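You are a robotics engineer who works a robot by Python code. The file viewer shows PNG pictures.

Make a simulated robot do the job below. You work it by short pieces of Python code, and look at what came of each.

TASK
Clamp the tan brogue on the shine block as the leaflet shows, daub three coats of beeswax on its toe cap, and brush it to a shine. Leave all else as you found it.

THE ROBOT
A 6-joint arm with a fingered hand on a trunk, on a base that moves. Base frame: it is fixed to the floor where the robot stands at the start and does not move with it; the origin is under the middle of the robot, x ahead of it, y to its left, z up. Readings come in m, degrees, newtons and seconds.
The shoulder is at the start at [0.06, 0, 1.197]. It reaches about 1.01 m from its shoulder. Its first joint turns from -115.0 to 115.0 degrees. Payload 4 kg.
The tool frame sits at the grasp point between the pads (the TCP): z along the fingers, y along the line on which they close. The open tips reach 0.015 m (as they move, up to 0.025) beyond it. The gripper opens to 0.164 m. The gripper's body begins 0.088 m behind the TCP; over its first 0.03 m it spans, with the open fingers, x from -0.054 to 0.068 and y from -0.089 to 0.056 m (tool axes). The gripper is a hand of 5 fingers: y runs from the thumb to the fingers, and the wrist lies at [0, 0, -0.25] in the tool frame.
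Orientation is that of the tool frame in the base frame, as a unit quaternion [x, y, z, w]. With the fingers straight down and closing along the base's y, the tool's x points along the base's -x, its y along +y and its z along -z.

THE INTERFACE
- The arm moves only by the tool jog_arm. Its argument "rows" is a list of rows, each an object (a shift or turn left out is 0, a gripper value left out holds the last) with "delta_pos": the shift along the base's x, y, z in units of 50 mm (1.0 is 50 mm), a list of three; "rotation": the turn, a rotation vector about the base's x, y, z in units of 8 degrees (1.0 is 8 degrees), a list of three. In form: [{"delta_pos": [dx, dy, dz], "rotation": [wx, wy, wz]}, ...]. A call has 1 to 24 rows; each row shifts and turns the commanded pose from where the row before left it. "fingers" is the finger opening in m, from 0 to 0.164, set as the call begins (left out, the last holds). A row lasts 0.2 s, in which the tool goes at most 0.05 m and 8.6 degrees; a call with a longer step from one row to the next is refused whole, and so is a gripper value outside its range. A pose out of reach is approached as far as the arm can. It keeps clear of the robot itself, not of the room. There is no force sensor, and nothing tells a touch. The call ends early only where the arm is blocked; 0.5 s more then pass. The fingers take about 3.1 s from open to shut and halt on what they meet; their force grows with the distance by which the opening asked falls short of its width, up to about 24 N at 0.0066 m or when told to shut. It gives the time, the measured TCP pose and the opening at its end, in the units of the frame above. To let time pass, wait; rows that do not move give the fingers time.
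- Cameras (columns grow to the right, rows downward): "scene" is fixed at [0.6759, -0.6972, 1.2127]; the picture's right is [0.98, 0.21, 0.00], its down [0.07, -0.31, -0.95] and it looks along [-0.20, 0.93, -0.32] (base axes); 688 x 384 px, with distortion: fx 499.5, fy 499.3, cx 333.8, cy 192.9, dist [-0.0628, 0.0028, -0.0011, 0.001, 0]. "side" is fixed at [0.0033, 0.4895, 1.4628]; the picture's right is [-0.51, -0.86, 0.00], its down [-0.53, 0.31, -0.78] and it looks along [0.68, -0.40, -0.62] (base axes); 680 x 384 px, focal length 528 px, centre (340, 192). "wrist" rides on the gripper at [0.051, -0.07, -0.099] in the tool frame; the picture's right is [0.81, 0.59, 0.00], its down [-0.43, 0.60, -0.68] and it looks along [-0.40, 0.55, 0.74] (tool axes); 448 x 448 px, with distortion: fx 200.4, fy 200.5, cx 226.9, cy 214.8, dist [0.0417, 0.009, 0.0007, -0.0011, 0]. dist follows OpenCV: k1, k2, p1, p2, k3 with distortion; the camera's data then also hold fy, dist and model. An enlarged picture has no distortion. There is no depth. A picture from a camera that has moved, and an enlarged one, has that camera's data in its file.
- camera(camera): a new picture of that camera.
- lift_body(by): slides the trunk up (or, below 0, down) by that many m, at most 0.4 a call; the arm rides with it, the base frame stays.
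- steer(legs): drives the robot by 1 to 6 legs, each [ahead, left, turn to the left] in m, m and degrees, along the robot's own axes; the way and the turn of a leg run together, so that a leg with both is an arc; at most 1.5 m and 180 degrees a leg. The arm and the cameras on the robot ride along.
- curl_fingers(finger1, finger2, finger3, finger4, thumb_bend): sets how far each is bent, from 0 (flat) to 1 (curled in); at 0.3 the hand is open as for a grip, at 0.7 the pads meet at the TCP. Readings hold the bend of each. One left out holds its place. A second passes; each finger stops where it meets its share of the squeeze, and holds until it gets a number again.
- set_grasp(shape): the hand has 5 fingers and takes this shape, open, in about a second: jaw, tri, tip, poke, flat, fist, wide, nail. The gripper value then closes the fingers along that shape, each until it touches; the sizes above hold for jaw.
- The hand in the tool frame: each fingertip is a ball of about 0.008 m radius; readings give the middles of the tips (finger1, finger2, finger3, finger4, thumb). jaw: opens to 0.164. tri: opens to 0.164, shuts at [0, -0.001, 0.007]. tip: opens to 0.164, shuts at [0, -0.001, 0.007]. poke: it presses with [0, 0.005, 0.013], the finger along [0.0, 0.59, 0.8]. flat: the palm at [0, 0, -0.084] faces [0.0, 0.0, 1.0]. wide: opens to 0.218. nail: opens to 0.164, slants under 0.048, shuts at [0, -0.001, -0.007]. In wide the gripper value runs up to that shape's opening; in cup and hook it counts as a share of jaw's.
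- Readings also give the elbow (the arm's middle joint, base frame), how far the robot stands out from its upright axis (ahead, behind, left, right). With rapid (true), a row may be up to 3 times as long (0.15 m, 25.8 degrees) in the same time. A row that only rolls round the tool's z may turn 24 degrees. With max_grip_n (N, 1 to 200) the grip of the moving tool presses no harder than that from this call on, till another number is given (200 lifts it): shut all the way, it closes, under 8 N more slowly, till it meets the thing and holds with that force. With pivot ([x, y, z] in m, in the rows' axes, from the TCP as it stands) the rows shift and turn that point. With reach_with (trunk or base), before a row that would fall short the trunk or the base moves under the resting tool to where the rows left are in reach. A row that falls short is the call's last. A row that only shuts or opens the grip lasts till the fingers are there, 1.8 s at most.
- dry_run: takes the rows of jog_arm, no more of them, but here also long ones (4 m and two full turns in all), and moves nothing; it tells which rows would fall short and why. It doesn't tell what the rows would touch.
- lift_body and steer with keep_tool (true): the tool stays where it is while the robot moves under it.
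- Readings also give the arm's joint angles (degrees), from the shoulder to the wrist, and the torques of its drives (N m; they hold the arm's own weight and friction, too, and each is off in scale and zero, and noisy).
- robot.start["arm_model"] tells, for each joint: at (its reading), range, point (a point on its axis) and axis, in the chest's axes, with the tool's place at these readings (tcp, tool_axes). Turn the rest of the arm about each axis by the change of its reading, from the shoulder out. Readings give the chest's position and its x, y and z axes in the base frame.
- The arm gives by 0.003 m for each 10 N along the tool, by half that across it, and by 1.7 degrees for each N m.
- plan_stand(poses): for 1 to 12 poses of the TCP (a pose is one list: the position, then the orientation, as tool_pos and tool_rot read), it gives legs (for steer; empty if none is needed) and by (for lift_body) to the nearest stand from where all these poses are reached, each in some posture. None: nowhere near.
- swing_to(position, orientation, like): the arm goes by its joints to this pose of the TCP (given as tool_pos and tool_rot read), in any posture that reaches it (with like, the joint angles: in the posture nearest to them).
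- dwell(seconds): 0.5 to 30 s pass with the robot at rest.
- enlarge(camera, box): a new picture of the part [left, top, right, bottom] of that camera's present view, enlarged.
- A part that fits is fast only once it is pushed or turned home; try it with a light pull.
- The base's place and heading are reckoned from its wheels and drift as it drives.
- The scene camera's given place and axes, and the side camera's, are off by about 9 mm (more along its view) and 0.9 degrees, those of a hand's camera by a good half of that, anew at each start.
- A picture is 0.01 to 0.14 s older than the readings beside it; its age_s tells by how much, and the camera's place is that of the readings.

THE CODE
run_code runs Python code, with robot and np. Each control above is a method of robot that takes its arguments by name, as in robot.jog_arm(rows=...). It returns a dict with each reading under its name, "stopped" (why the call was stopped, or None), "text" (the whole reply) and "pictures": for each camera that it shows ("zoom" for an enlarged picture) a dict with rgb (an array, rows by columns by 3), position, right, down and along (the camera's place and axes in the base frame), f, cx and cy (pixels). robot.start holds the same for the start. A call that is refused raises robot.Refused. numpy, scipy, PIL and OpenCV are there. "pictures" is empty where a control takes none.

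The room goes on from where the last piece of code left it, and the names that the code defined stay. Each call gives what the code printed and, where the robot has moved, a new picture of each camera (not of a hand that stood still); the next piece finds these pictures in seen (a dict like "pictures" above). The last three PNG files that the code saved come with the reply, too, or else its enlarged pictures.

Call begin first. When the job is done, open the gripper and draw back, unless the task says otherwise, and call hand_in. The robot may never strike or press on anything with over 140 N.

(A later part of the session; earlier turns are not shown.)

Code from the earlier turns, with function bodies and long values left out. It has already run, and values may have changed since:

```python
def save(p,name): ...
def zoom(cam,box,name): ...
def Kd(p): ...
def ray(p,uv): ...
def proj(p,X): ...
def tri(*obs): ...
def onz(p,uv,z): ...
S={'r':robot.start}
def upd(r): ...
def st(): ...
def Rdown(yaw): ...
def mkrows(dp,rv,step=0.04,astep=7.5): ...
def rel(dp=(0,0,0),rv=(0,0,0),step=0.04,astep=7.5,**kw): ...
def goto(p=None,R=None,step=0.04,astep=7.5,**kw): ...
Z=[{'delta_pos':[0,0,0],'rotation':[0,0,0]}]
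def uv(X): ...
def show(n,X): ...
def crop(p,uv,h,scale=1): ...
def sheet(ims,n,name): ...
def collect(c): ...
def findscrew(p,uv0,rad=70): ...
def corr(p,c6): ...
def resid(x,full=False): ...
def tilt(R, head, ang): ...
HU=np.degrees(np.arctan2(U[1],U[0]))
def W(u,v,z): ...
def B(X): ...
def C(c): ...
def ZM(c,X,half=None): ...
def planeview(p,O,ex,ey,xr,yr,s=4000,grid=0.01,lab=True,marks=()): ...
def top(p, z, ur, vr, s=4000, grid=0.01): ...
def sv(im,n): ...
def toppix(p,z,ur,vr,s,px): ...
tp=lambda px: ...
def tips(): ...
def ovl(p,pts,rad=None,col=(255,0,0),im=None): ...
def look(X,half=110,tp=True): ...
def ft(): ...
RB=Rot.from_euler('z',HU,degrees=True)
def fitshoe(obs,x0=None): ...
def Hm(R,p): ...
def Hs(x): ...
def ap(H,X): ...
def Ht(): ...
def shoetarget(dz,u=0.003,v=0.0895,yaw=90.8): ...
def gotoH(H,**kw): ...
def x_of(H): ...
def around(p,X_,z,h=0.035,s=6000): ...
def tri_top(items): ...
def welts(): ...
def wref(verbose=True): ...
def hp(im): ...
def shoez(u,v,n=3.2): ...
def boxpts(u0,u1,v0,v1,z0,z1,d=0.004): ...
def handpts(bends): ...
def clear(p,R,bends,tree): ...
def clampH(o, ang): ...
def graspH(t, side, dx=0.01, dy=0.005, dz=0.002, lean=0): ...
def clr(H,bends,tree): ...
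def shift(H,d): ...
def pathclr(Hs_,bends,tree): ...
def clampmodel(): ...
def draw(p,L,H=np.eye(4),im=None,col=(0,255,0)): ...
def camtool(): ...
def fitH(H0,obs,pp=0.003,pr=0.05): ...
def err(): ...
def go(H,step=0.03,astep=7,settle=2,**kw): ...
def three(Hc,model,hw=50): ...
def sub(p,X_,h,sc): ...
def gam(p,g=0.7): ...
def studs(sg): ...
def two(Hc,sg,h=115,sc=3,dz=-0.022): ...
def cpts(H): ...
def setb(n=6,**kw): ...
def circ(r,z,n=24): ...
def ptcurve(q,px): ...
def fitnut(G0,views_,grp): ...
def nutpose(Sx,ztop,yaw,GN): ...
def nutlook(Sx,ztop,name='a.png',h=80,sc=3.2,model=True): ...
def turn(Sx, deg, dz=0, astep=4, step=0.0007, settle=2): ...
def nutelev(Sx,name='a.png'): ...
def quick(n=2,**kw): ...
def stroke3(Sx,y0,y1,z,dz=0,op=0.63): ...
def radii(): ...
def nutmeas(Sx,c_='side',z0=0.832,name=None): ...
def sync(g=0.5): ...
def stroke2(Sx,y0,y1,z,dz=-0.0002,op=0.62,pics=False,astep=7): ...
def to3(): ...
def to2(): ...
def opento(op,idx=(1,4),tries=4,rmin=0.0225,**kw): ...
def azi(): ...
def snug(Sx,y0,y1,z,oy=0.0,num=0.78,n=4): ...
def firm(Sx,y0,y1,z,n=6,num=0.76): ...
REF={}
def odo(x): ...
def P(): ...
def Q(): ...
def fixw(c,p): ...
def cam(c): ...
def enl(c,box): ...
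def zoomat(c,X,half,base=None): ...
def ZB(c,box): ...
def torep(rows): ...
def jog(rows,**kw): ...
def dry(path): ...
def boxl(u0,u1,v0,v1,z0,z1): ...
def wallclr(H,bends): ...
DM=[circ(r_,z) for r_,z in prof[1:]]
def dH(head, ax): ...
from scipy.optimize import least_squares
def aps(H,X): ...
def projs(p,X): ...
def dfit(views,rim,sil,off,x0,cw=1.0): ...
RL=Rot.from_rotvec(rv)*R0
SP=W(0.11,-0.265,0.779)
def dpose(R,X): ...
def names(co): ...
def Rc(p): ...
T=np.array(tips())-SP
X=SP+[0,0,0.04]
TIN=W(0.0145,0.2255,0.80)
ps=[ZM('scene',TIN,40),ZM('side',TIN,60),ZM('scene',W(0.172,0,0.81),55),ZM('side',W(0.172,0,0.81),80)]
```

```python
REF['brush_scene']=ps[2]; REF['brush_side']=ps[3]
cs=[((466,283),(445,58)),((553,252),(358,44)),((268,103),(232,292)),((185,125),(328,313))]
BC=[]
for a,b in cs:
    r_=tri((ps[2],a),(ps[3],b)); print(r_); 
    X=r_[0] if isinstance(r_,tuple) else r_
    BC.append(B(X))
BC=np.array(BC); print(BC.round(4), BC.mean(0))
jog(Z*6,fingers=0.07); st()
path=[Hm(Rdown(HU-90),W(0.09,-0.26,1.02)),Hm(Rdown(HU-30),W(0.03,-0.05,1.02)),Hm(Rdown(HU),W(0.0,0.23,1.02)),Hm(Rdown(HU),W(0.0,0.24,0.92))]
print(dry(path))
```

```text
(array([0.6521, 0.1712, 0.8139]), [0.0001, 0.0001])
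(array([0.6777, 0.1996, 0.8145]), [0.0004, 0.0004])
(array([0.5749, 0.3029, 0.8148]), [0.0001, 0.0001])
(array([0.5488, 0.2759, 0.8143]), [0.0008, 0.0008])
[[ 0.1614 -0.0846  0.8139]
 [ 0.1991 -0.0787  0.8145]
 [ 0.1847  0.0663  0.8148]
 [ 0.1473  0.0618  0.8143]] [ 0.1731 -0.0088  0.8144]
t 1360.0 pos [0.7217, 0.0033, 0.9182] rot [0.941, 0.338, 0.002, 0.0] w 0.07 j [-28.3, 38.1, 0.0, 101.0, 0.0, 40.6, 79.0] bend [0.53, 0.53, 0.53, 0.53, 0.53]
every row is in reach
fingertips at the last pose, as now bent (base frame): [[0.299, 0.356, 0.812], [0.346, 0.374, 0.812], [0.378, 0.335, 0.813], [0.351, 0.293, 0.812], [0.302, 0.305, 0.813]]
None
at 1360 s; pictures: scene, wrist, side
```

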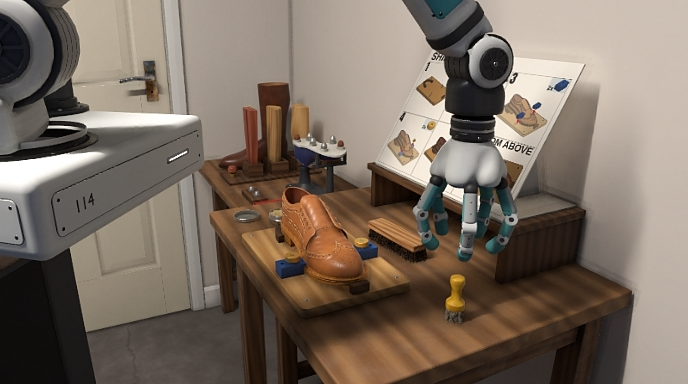

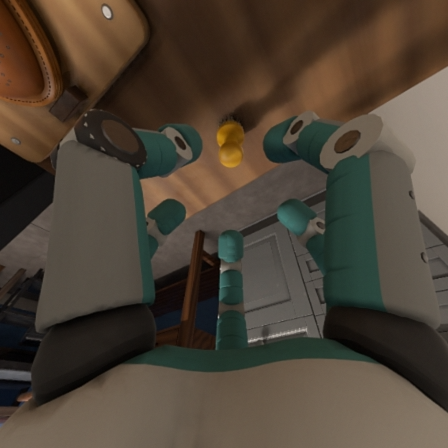

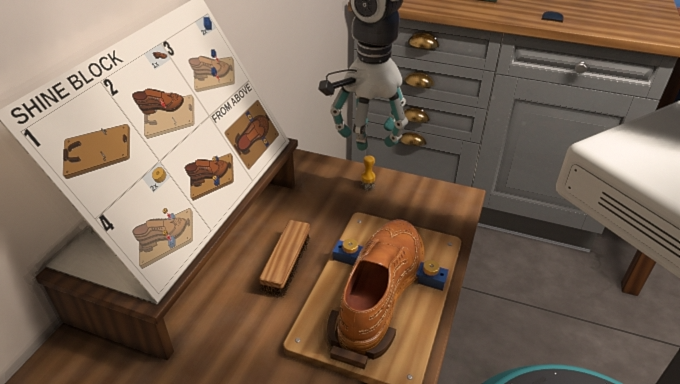

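```python
dry([S['cmd']]+path)
for H in path: go(H,step=0.04)
sync(0.4); st()
tv=[]
w=ZM('wrist',TIN,55); tv.append(w)
go(Hm(Rdown(HU),W(0.06,0.22,0.87))); st()
w=ZM('wrist',TIN,65); tv.append(w)
go(Hm(Rdown(HU),W(-0.02,0.26,0.93))); 
go(Hm(Rdown(HU-60),W(0.015,0.235,0.93))); st()
w=ZM('wrist',TIN,55); tv.append(w)
sheet([gam(p,0.7)['rgb'] for p in tv],3,'a.png')
```

```text
every row is in reach
fingertips at the last pose, as now bent (base frame): [[0.281, 0.347, 0.913], [0.327, 0.365, 0.913], [0.359, 0.326, 0.914], [0.333, 0.284, 0.913], [0.284, 0.296, 0.914]]
t 1367.8 pos [0.3165, 0.3237, 0.921] rot [0.426, 0.905, 0.0, 0.0] w 0.07 j [-82.5, 42.7, 0.0, 91.9, 0.0, 45.3, 43.2] bend [0.53, 0.53, 0.53, 0.53, 0.53]
t 1369.0 pos [0.3767, 0.3463, 0.8708] rot [0.426, 0.905, -0.001, -0.001] w 0.07 j [-77.2, 52.3, 0.0, 82.8, 0.1, 44.8, 37.8] bend [0.53, 0.53, 0.53, 0.53, 0.53]
t 1373.0 pos [0.3314, 0.3287, 0.9302] rot [0.822, 0.569, -0.001, 0.001] w 0.07 j [-81.0, 42.8, 0.0, 90.1, 0.1, 47.0, 101.7] bend [0.53, 0.53, 0.53, 0.53, 0.53]
at 1373 s; pictures: scene, wrist, side, a.png
```

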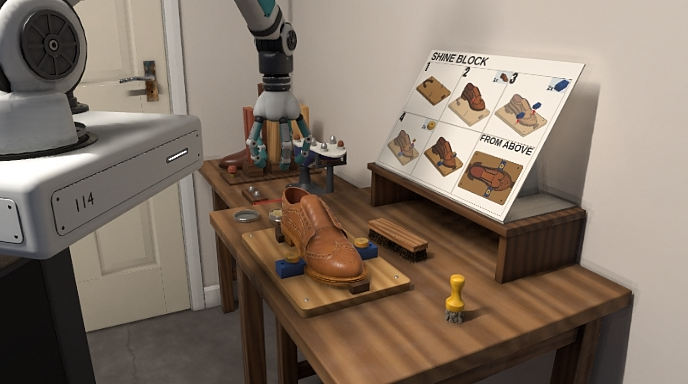

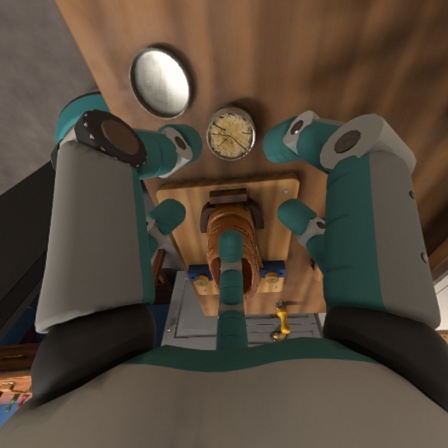

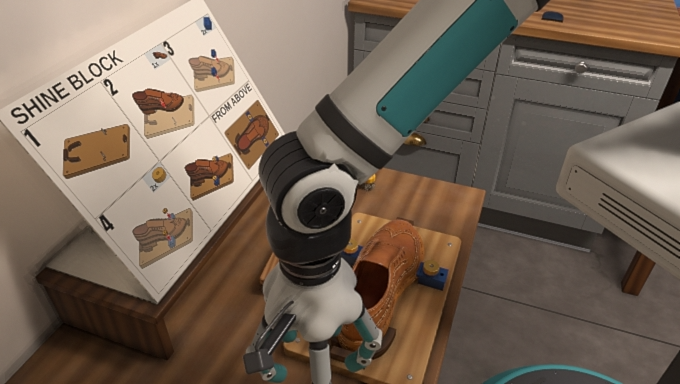

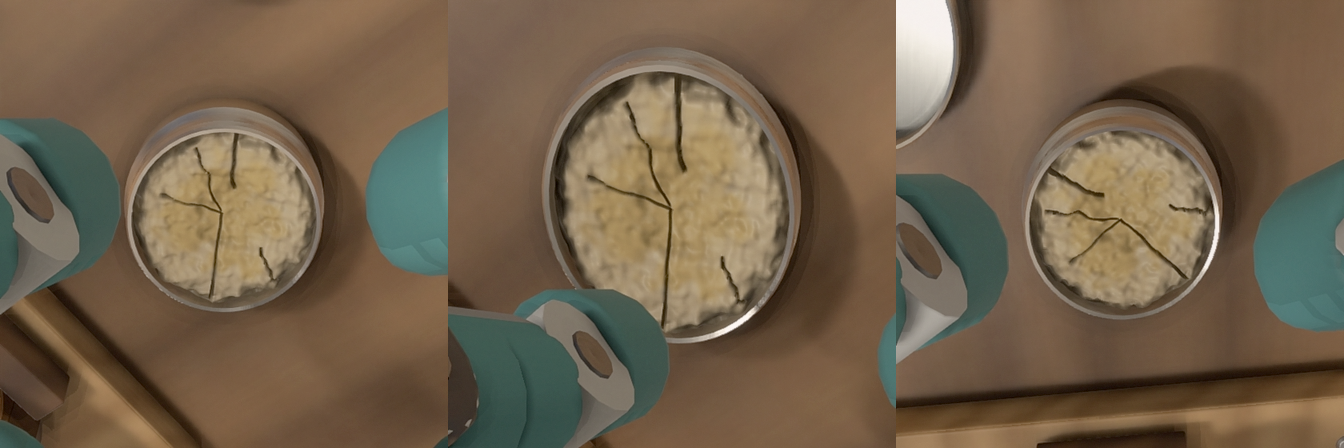

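```python
for pts in [[(221,211),(223,208),(224,219)],[(234,186),(236,169),(207,195)],[(163,196),(143,178),(176,260)],[(262,251),(275,259),(275,207)]]:
    X,e=tri(*zip(tv,pts)); print(B(X).round(4),e)
rp=[[(128,222),(322,218),(222,311),(222,129)],[(100,200),(347,215),(212,66),(237,344)],[(129,225),(323,222),(224,319),(222,127)]]
def res(x):
    out=[]
    for p,qs in zip(tv,rp):
        for q in qs:
            X=B(onz(p,q,x[2])); out.append(np.hypot(X[0]-x[0],X[1]-x[1])-x[3])
    return np.array(out)*1000
s_=least_squares(res,[0.0145,0.2255,0.8,0.027]); print(s_.x.round(4),s_.fun.round(1))
REF['tin']=tv
pz=ZM('scene',TIN,25)
Htin=Hm(RB,W(s_.x[0],s_.x[1],0))
sheet([draw(p,[circ(s_.x[3],s_.x[2]),circ(s_.x[3],0.779)],Htin) for p in tv],3,'a.png')
sv(draw(pz,[circ(s_.x[3],s_.x[2]),circ(s_.x[3],0.779)],Htin),'b.png')
```

```text
[0.0138 0.2251 0.7956] [0.0002, 0.0007, 0.0008]
[0.0096 0.2326 0.7965] [0.0002, 0.0006, 0.0008]
[-0.0012  0.2161  0.8002] [0.0003, 0.0007, 0.0005]
[0.0282 0.2294 0.8018] [0.0, 0.0008, 0.0008]
[0.0144 0.226  0.8062 0.0267] [ 0.4  0.3 -0.3  0.3 -1.   0.2  0.4 -0.4 -0.2  0.4  0.8 -0.7]
at 1373 s; pictures: a.png, b.png
```

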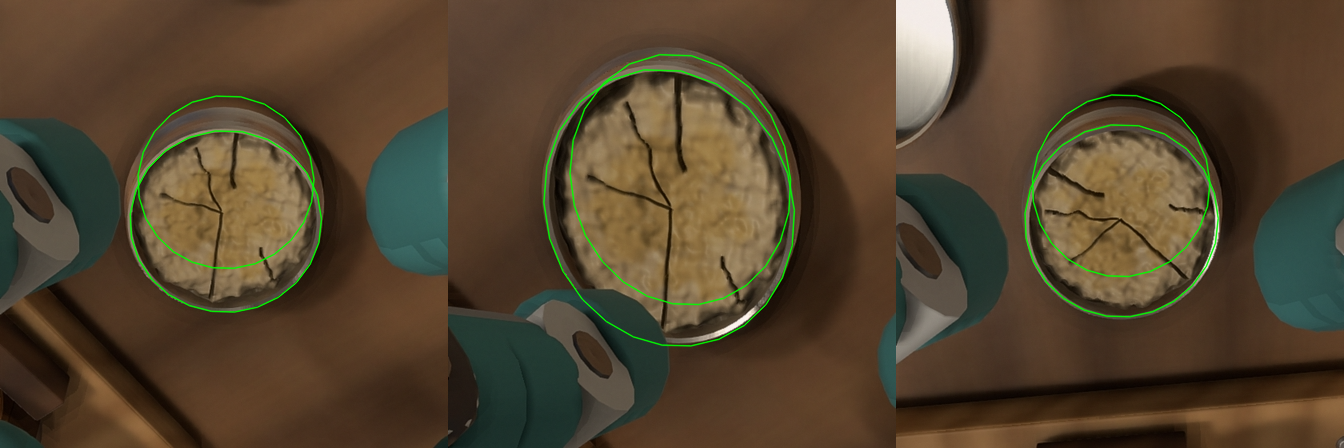

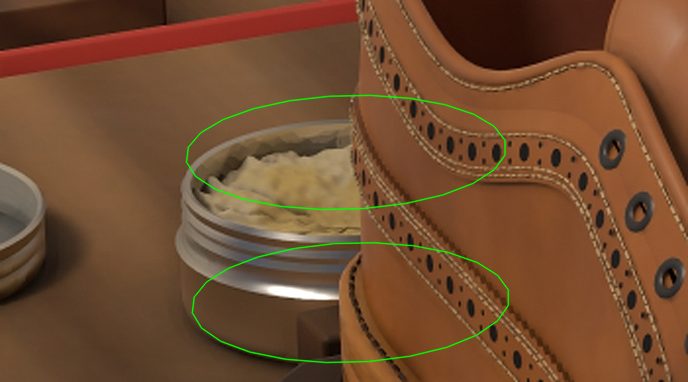

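```python
TIN=W(0.0143,0.2257,0.797)
YD=HU-60
RDn=Rdown(YD)
for H in [Hm(RDn,W(0.015,0.235,1.0)),Hm(RDn,W(0.03,-0.1,1.0)),Hm(RDn,SP+[0,-0.002,0.20]),Hm(RDn,SP+[0,-0.002,0.115])]: go(H,step=0.04)
sync(0.4); st(); err()
X=SP+[0,0,0.04]
ps=[ZM('scene',X,50),ZM('side',X,55),ZM('wrist',X,50)]
sheet([draw(p,DM,Hm(RB,SP+[0.0005,-0.002,0])) for p in ps],2,'a.png')
```

```text
t 1379.7 pos [0.7219, -0.0, 0.8952] rot [0.822, 0.569, -0.002, 0.0] w 0.07 j [-28.0, 41.0, 0.0, 100.4, 0.1, 38.7, 48.8] bend [0.53, 0.53, 0.53, 0.53, 0.53]
at 1380 s; pictures: scene, wrist, side, a.png
```

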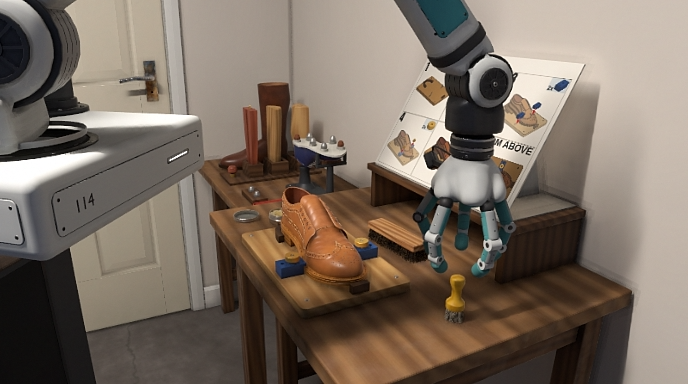

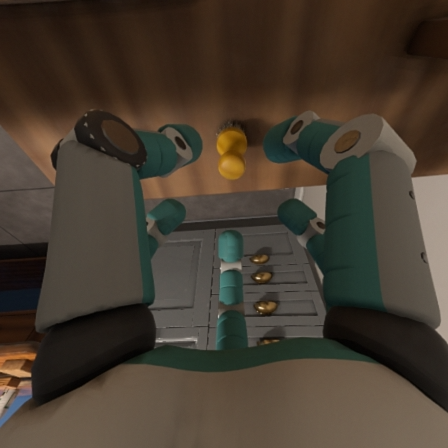

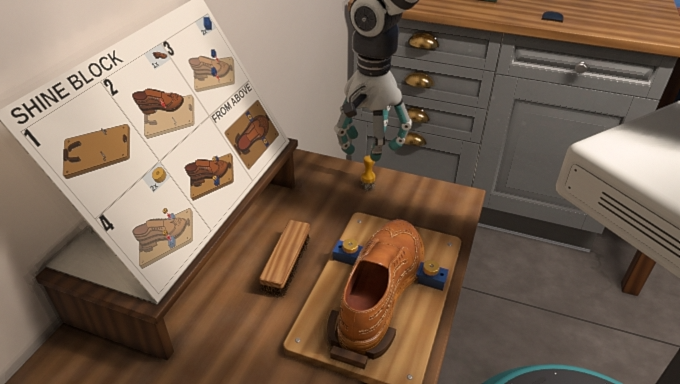

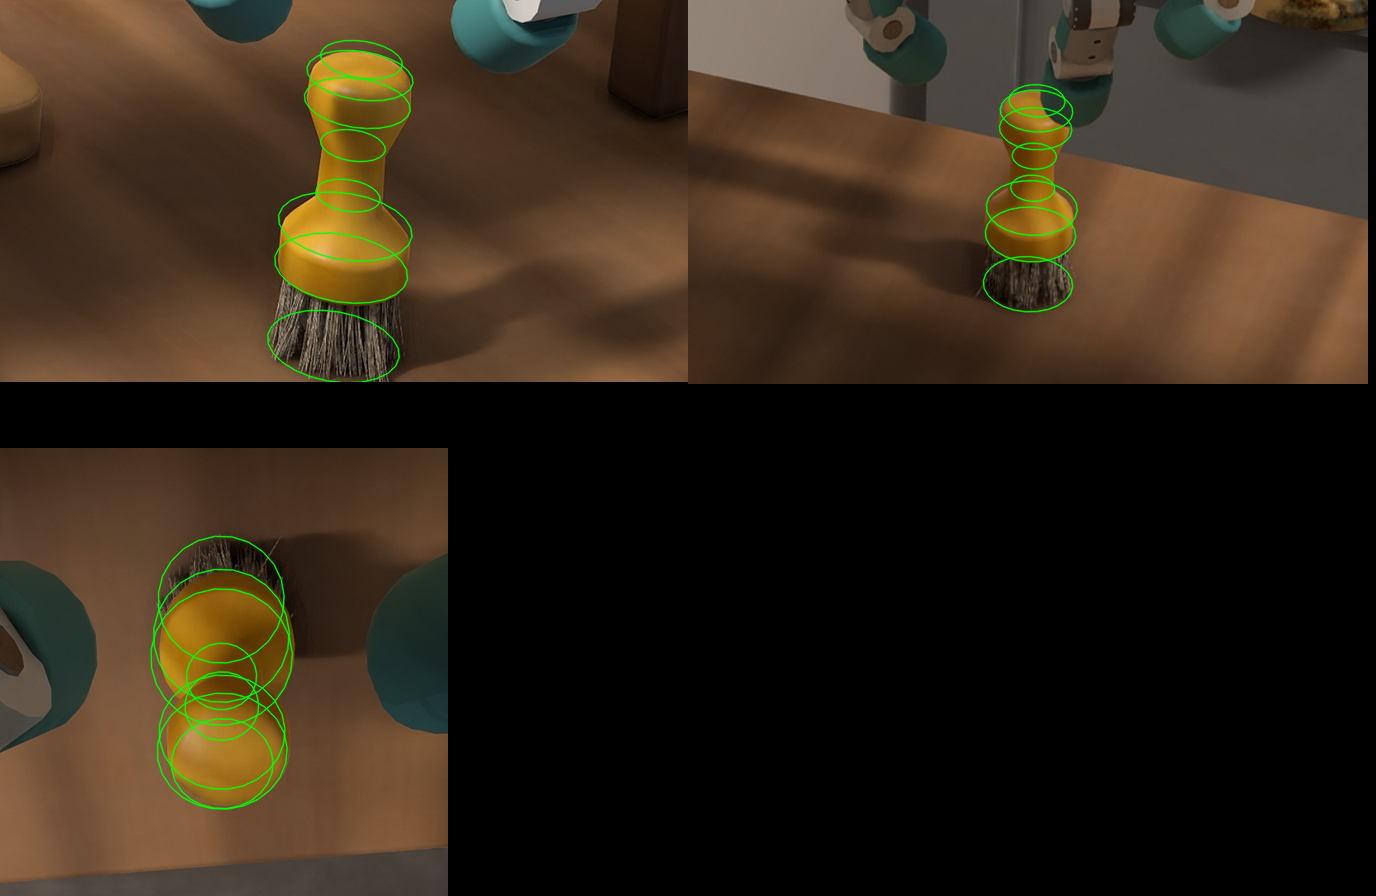

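```python
SP2=SP+[0.001,-0.0018,0]
go(Hm(RDn,SP2+[0,0,0.05]),step=0.015)
go(Hm(RDn,SP2+[0,0,0.033]),step=0.006); 
jog(Z*3,fingers=0.045); st()
T=np.array(tips())-SP2; print(T.round(4), np.linalg.norm(T[:,:2],axis=1).round(4))
X=SP+[0,0,0.035]
ps=[ZM('scene',X,40),ZM('side',X,45)]
jog(Z*5,fingers=0.0,max_grip_n=6); jog(Z*5); st()
T=np.array(tips())-SP2; print(T.round(4), np.linalg.norm(T[:,:2],axis=1).round(4))
ps+=[ZM('scene',X,40),ZM('side',X,45)]
sheet([p['rgb'] for p in ps],2,'a.png')
```

```text
t 1383.9 pos [0.7229, 0.0029, 0.8116] rot [0.822, 0.569, -0.001, 0.0] w 0.045 j [-28.1, 51.3, 0.0, 97.1, 0.1, 31.6, 48.8] bend [0.59, 0.59, 0.59, 0.59, 0.59]
[[ 0.0024  0.0321  0.0266]
 [ 0.0307  0.0097  0.0264]
 [ 0.0185 -0.0237  0.0264]
 [-0.0187 -0.0214  0.0252]
 [-0.027   0.0132  0.026 ]] [0.0322 0.0322 0.03   0.0284 0.0301]
t 1387.3 pos [0.7241, 0.0022, 0.811] rot [0.822, 0.569, -0.001, 0.0] w 0.0199 j [-28.1, 51.3, 0.0, 97.1, 0.1, 31.6, 48.8] bend [0.64, 0.63, 0.64, 0.65, 0.66]
[[ 0.0027  0.022   0.0265]
 [ 0.0235  0.0062  0.0248]
 [ 0.0143 -0.0161  0.0252]
 [-0.008  -0.0139  0.0244]
 [-0.0145  0.0079  0.0251]] [0.0221 0.0243 0.0216 0.016  0.0165]
at 1387 s; pictures: scene, wrist, side, a.png
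```

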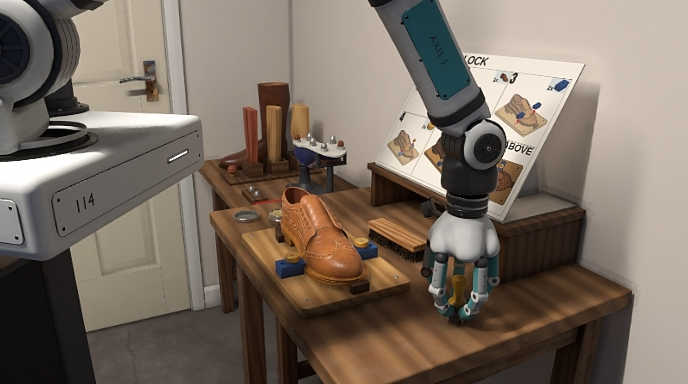

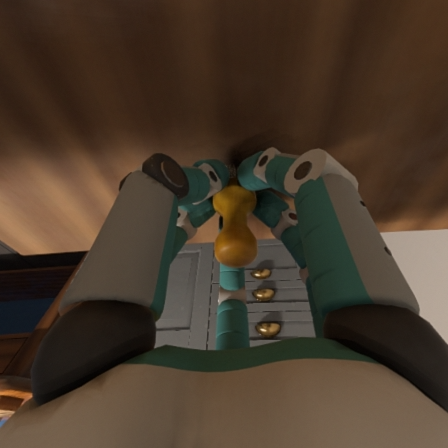

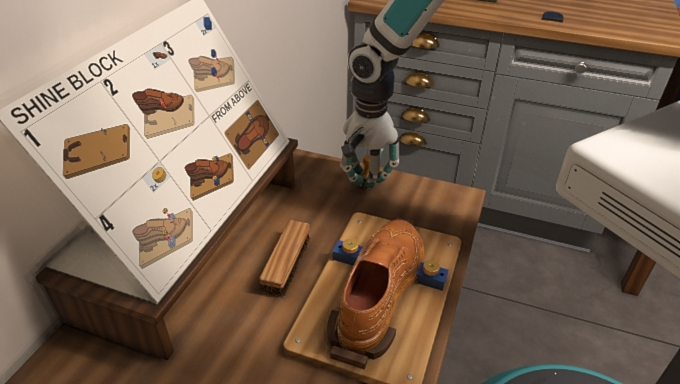

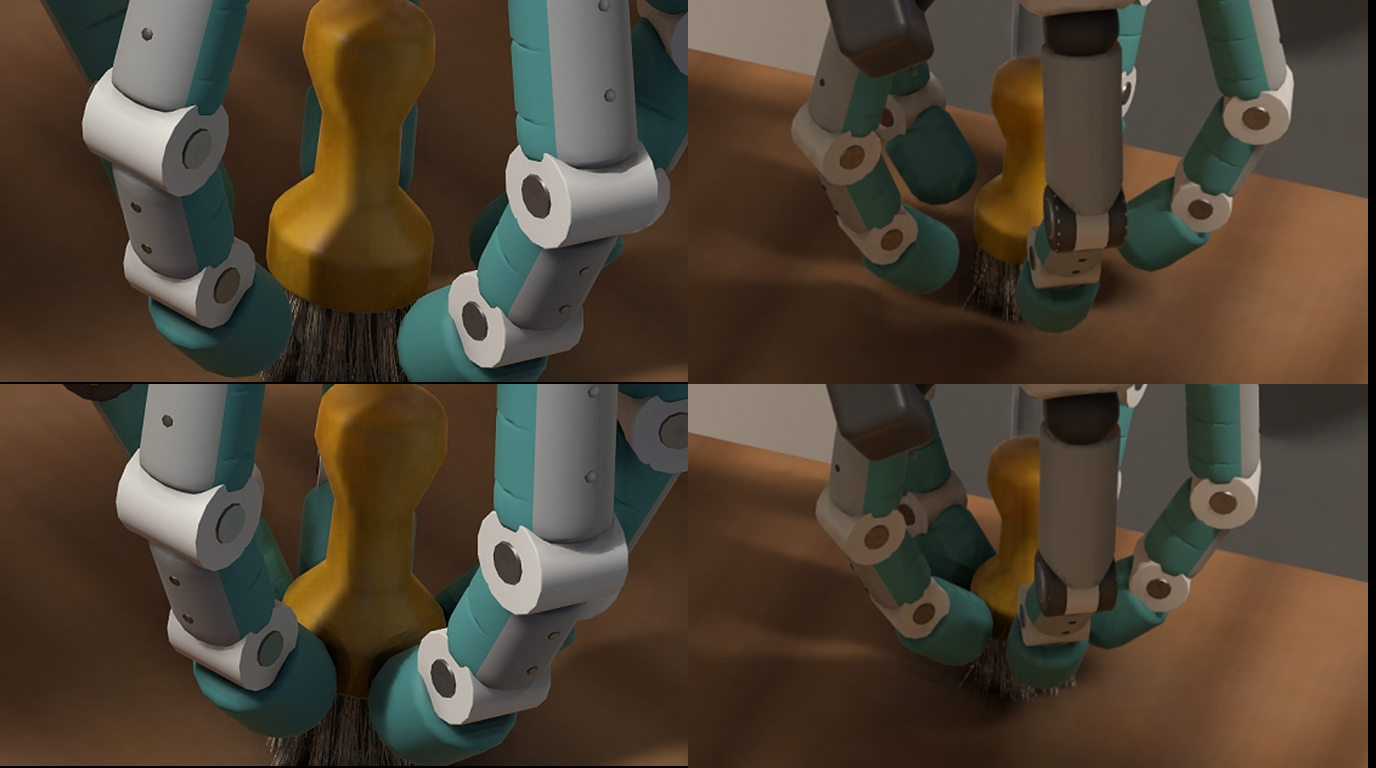

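```python
go(shift(S['cmd'],[0,0,0.04]),step=0.008)
jog(Z*5,fingers=0.0,max_grip_n=12); st()
def ttool(): return aps(np.linalg.inv(Ht()),np.array(tips()))
print(ttool().round(4))
jog(Z*5,fingers=0.0,max_grip_n=20); st(); print(ttool().round(4))
sync(0.4)
Hd=dH([0,0.002,0.0065],[0,0,-1])
X=ap(S['cmd'],np.array([0,0,0.002]))
ps=[ZM('scene',X,45),ZM('side',X,50)]
sheet([draw(p,DM,S['cmd']@Hd) for p in ps]+[gam(p,0.7)['rgb'] for p in ps],2,'a.png')
```

```text
t 1390.1 pos [0.7218, 0.0025, 0.8521] rot [0.822, 0.569, -0.001, 0.0] w 0.0199 j [-28.1, 46.2, 0.0, 99.0, 0.1, 34.8, 48.8] bend [0.65, 0.64, 0.64, 0.65, 0.66]
[[ 0.0196 -0.0072  0.0056]
 [ 0.0117  0.0166  0.0067]
 [-0.0119  0.0172  0.0069]
 [-0.0177 -0.0045  0.0077]
 [-0.0007 -0.0173  0.0074]]
t 1391.2 pos [0.7218, 0.0025, 0.8521] rot [0.822, 0.569, -0.001, 0.0] w 0.0199 j [-28.1, 46.2, 0.0, 99.0, 0.1, 34.8, 48.8] bend [0.65, 0.64, 0.64, 0.65, 0.66]
[[ 0.0185 -0.0061  0.0066]
 [ 0.0117  0.0166  0.0067]
 [-0.0107  0.0159  0.007 ]
 [-0.0172 -0.0051  0.007 ]
 [-0.0007 -0.0173  0.0074]]
at 1391 s; pictures: scene, wrist, side, a.png
```

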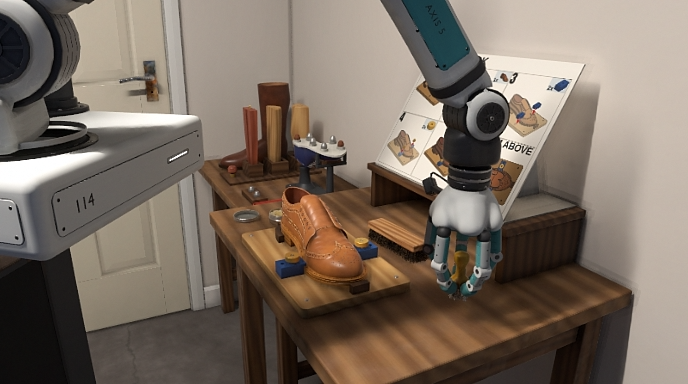

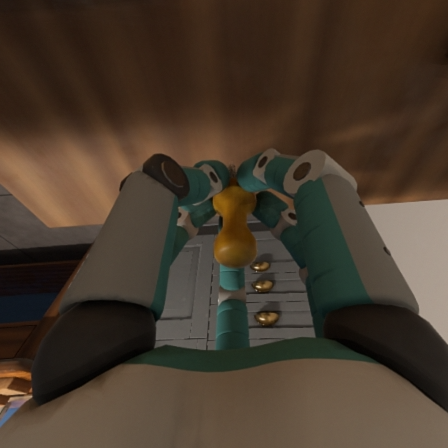

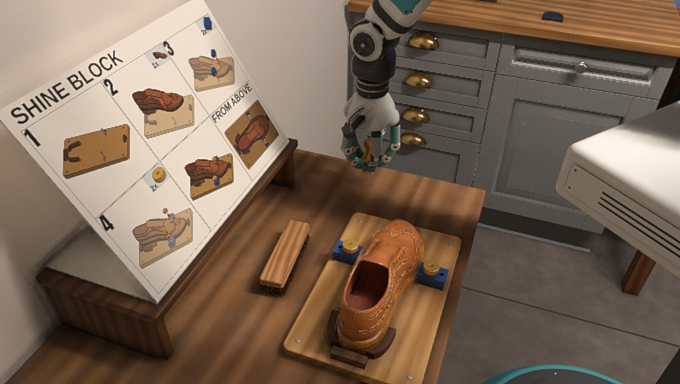

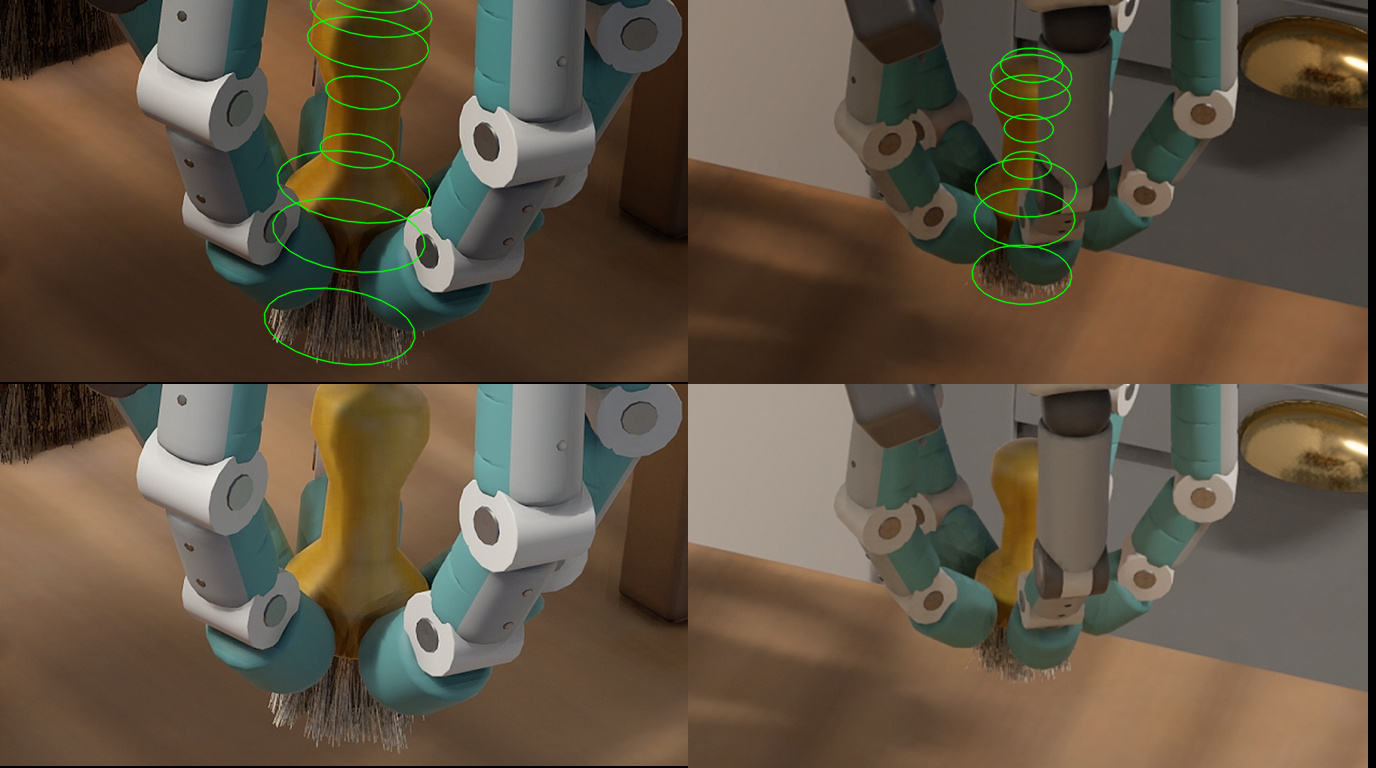

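```python
DT=np.array([0,0.002,0.033])
def dp(R,X): return Hm(R,np.asarray(X)-R.apply(DT))
def tq(): return np.array(S['r']['joint torques'])
go(dp(RDn,SP2+[0,0,0.008]),step=0.01)
for dz in [0.006,0.004,0.002,0.001,0,-0.001,-0.002,-0.003,-0.004]:
    go(dp(RDn,SP2+[0,0,dz]),step=0.002,settle=1)
    print(dz, round(ap(Ht(),DT)[2]-0.779,4), tq().round(2), S['r']['width'], ttool()[:,2].mean().round(4))
X=ap(S['cmd'],np.array([0,0,0.008]))
ps=[ZM('scene',X,45),ZM('side',X,50)]
go(dp(RDn,SP2+[0,0,0.04]),step=0.01)
X=ap(S['cmd'],np.array([0,0,0.008]))
ps+=[ZM('scene',X,45),ZM('side',X,50)]
sheet([gam(p,0.7)['rgb'] for p in ps[:2]]+[draw(gam(p,0.7),DM,S['cmd']@Hd) for p in ps[2:]],2,'a.png')
```

```text
0.006 0.0053 [  0.   -23.84   0.49  -6.31   0.01   0.03  -0.12] 0.0199 0.0069
0.004 0.0039 [  0.   -23.32   0.43  -6.01   0.01  -0.08  -0.12] 0.0199 0.0069
0.002 0.0021 [ -0.08 -24.29   0.56  -6.57   0.12   0.02  -0.1 ] 0.0199 0.0069
0.001 0.0002 [ -0.23 -23.92   0.55  -6.6   -0.05  -0.06  -0.08] 0.0199 0.0069
0 0.0001 [  0.15 -23.34   0.63  -6.55   0.04   0.08  -0.13] 0.0199 0.0069
-0.001 0.0001 [ -0.37 -23.11   0.41  -6.53   0.01  -0.01  -0.12] 0.0199 0.0069
-0.002 -0.0001 [  0.42 -22.23   0.41  -5.91  -0.04   0.17  -0.22] 0.0199 0.0069
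-0.003 -0.0002 [ -0.48 -20.84   0.37  -6.09   0.07  -0.16  -0.08] 0.0199 0.0067
OFF [ 1.5 -1.3  3.7] [0.  0.1 0.1]
-0.004 -0.0003 [ -0.15 -19.46   0.15  -6.     0.02  -0.28  -0.12] 0.0201 0.0066
at 1399 s; pictures: scene, wrist, side, a.png
```

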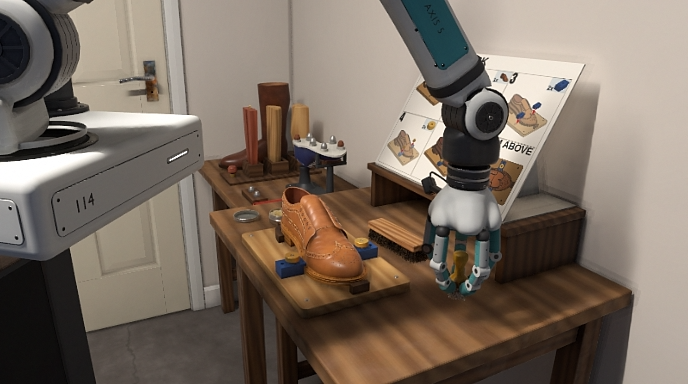

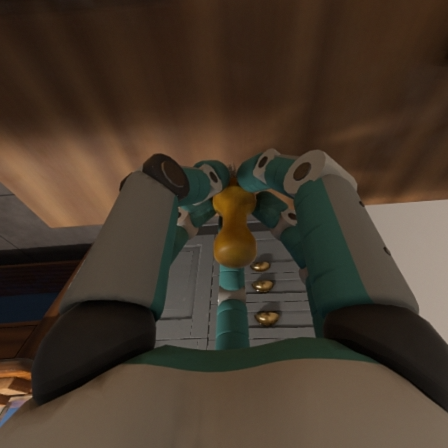

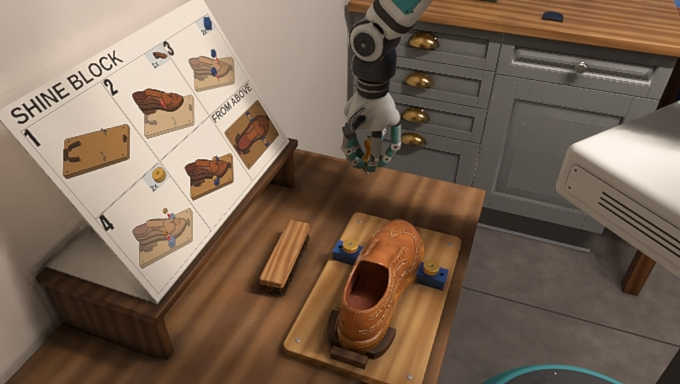

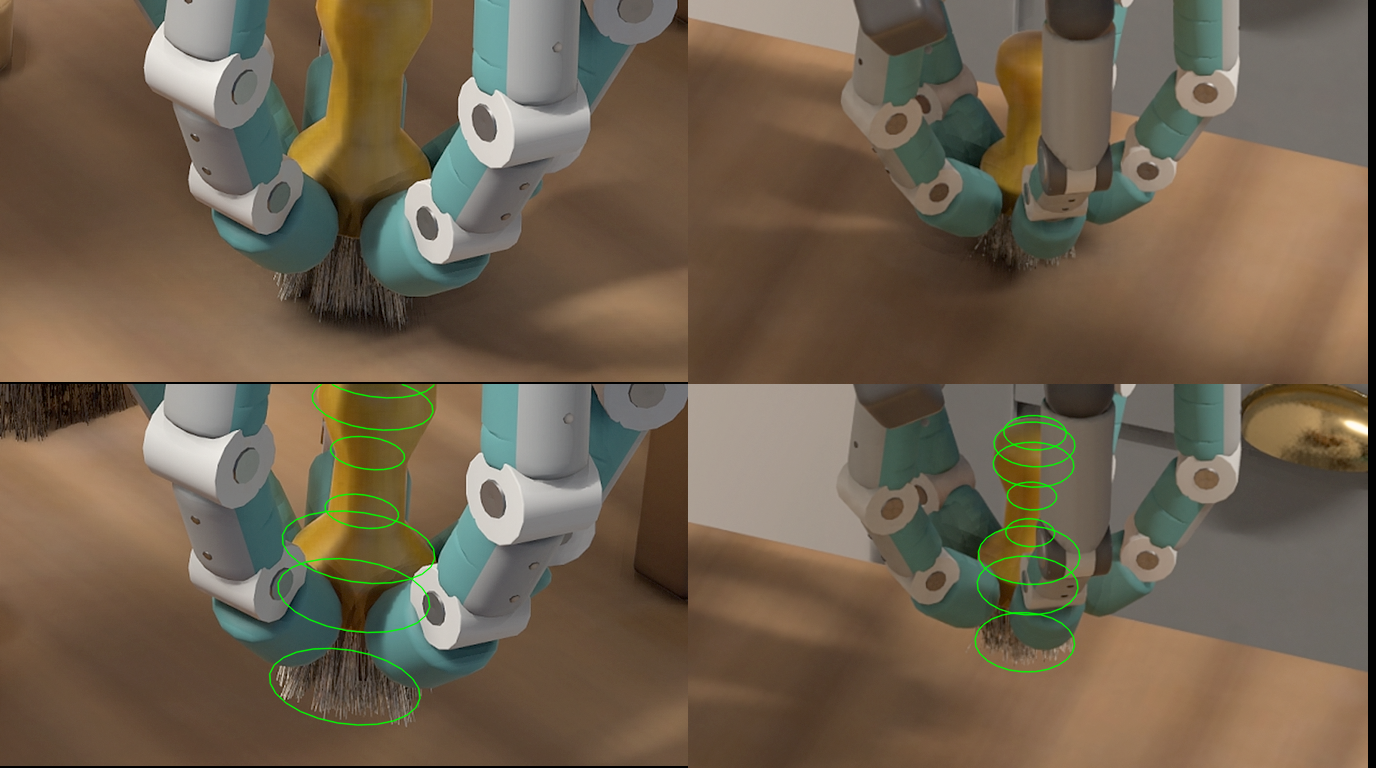

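```python
TOE=W(0.002,-0.108,0.835)
HV2=dp(RDn,W(0.003,-0.205,0.855))
go(dp(RDn,SP2+[0,0,0.09])); go(HV2); sync(0.4); go(HV2); st()
def toeviews():
    return [ZM('scene',TOE,45),ZM('side',TOE,45),ZM('wrist',TOE,75)]
HV3=dp(RDn,W(0.09,-0.26,0.88))
def toeshots():
    go(HV2); w=ZM('wrist',TOE,75)
    go(HV3); return [ZM('scene',TOE,45),ZM('side',TOE,45),w,ZM('wrist',TOE,60)]
T0=toeshots(); REF['T0']=T0
sheet([p['rgb'] for p in T0],2,'a.png')
sv(top(T0[2],0.84,(-0.06,0.06),(-0.17,-0.04),s=7000),'b.png')
```

```text
t 1402.4 pos [0.5979, -0.0182, 0.8867] rot [0.822, 0.57, -0.001, 0.0] w 0.0201 j [-33.7, 30.2, 0.0, 123.0, 0.1, 26.8, 54.4] bend [0.65, 0.64, 0.64, 0.65, 0.66]
Traceback (most recent call last):
  File "code142", line 12, in <module>
    sheet([p['rgb'] for p in T0],2,'a.png')
           ~^^^^^^^
TypeError: 'NoneType' object is not subscriptable
at 1404 s; pictures: scene, wrist, side, 2086_zoom.png, 2088_zoom.png
```

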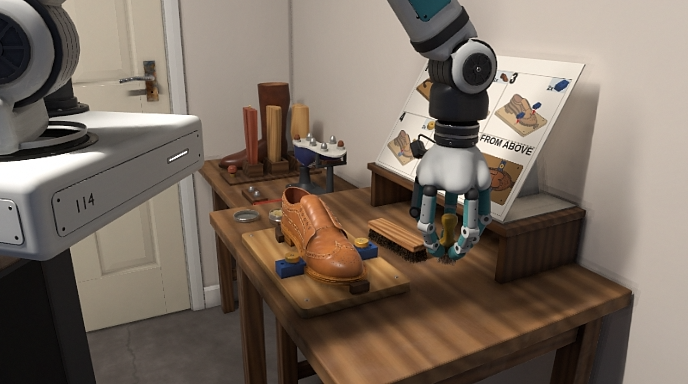

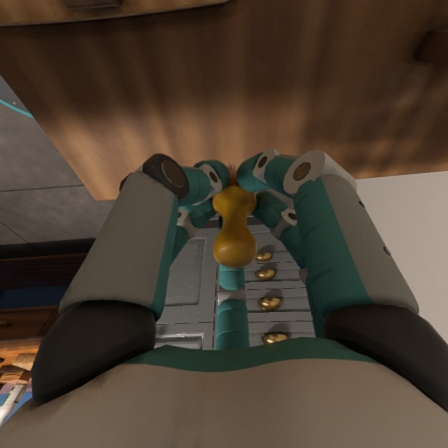

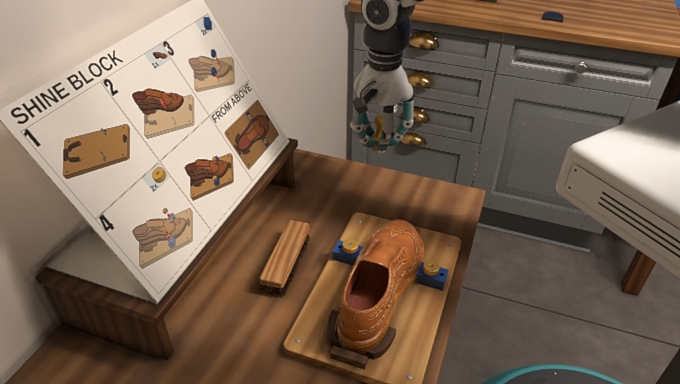

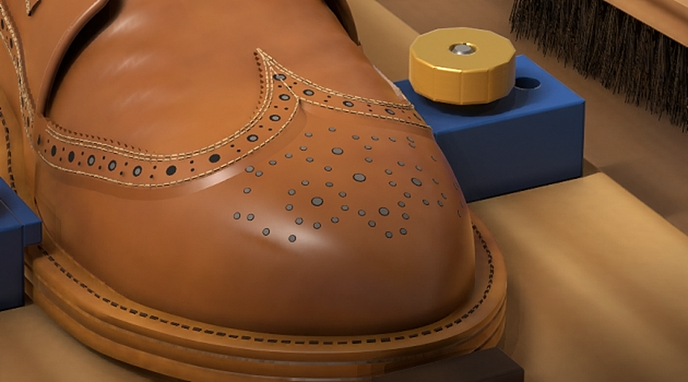

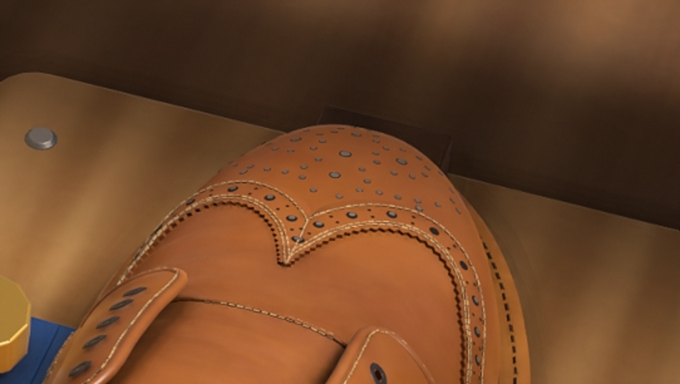

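```python
HV2=dp(RDn,W(0.003,-0.168,0.872))
def toeshots():
    go(HV2); w=ZM('wrist',TOE,68)
    go(HV3); return [ZM('scene',TOE,45),ZM('side',TOE,45),w]
T0=toeshots(); REF['T0']=T0
sheet([p['rgb'] for p in T0],2,'a.png')
im=top(T0[2],0.84,(-0.06,0.06),(-0.17,-0.04),s=7000); sv(im,'b.png')
print('v',[round(float(x),3) for x in np.arange(-0.05,0.051,0.01)])
for v in np.arange(-0.15,-0.049,0.005):
    print(round(v,3),' '.join('%6.1f'%((shoez(u,v)-0.8)*1000) for u in np.arange(-0.05,0.051,0.01)))
```

```text
v [-0.05, -0.04, -0.03, -0.02, -0.01, 0.0, 0.01, 0.02, 0.03, 0.04, 0.05]
-0.15   10.0   10.0   10.0   10.0   10.0   17.7   10.0   10.0   10.0   10.0   10.0
-0.145   10.0   10.0   10.0   10.0   10.0   17.7   10.0   10.0   10.0   10.0   10.0
-0.14   10.0   10.0   10.0   10.0   10.0   20.6   18.5   10.0   10.0   10.0   10.0
-0.135   10.0   10.0   10.0   10.0   27.8   29.7   29.3   10.0   10.0   10.0   10.0
-0.13   10.0   10.0   10.0   26.8   35.1   36.0   35.7   31.4   10.0   10.0   10.0
-0.125   10.0   10.0   10.0   32.7   37.4   38.0   37.8   35.3   10.0   10.0   10.0
-0.12   10.0   10.0   10.0   36.4   39.5   40.0   39.9   38.2   30.1   10.0   10.0
-0.115   10.0   10.0   28.1   38.4   40.7   41.0   40.9   39.6   33.9   10.0   10.0
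-0.11   10.0   10.0   33.6   40.0   41.7   42.0   41.9   40.8   36.5   10.0   10.0
-0.105   10.0   10.0   36.1   41.3   42.8   43.0   42.9   42.0   38.4   10.0   10.0
-0.1   10.0   10.0   38.2   42.5   43.8   44.0   43.9   43.1   40.1   28.8   10.0
-0.095   10.0   21.1   39.8   43.7   44.8   45.0   44.9   44.1   41.3   31.6   10.0
-0.09   10.0   28.5   41.3   44.8   45.8   46.0   45.9   45.2   42.5   33.9   10.0
-0.085   10.0   32.5   42.7   45.9   46.9   47.0   46.9   46.2   43.6   35.9   10.0
-0.08   10.0   34.3   43.9   46.9   47.9   48.0   47.9   47.2   44.6   37.0   10.0
-0.075   10.0   36.1   45.0   48.0   48.9   49.0   48.9   48.2   45.6   38.1   10.0
-0.07   10.0   37.8   46.1   49.0   49.9   50.0   49.9   49.1   46.6   39.2   10.0
-0.065   10.0   39.2   47.9   50.9   51.9   52.0   51.9   51.1   48.4   40.6   10.0
-0.06   10.0   40.5   49.7   52.9   53.9   54.0   53.9   53.1   50.2   42.1   10.0
-0.055   10.0   41.9   51.5   54.8   55.9   56.0   55.9   55.0   52.0   43.5   10.0
-0.05   10.0   43.1   54.6   58.5   59.7   59.8   59.8   58.8   55.6   46.4   10.0
at 1408 s; pictures: scene, wrist, side, a.png, b.png
```

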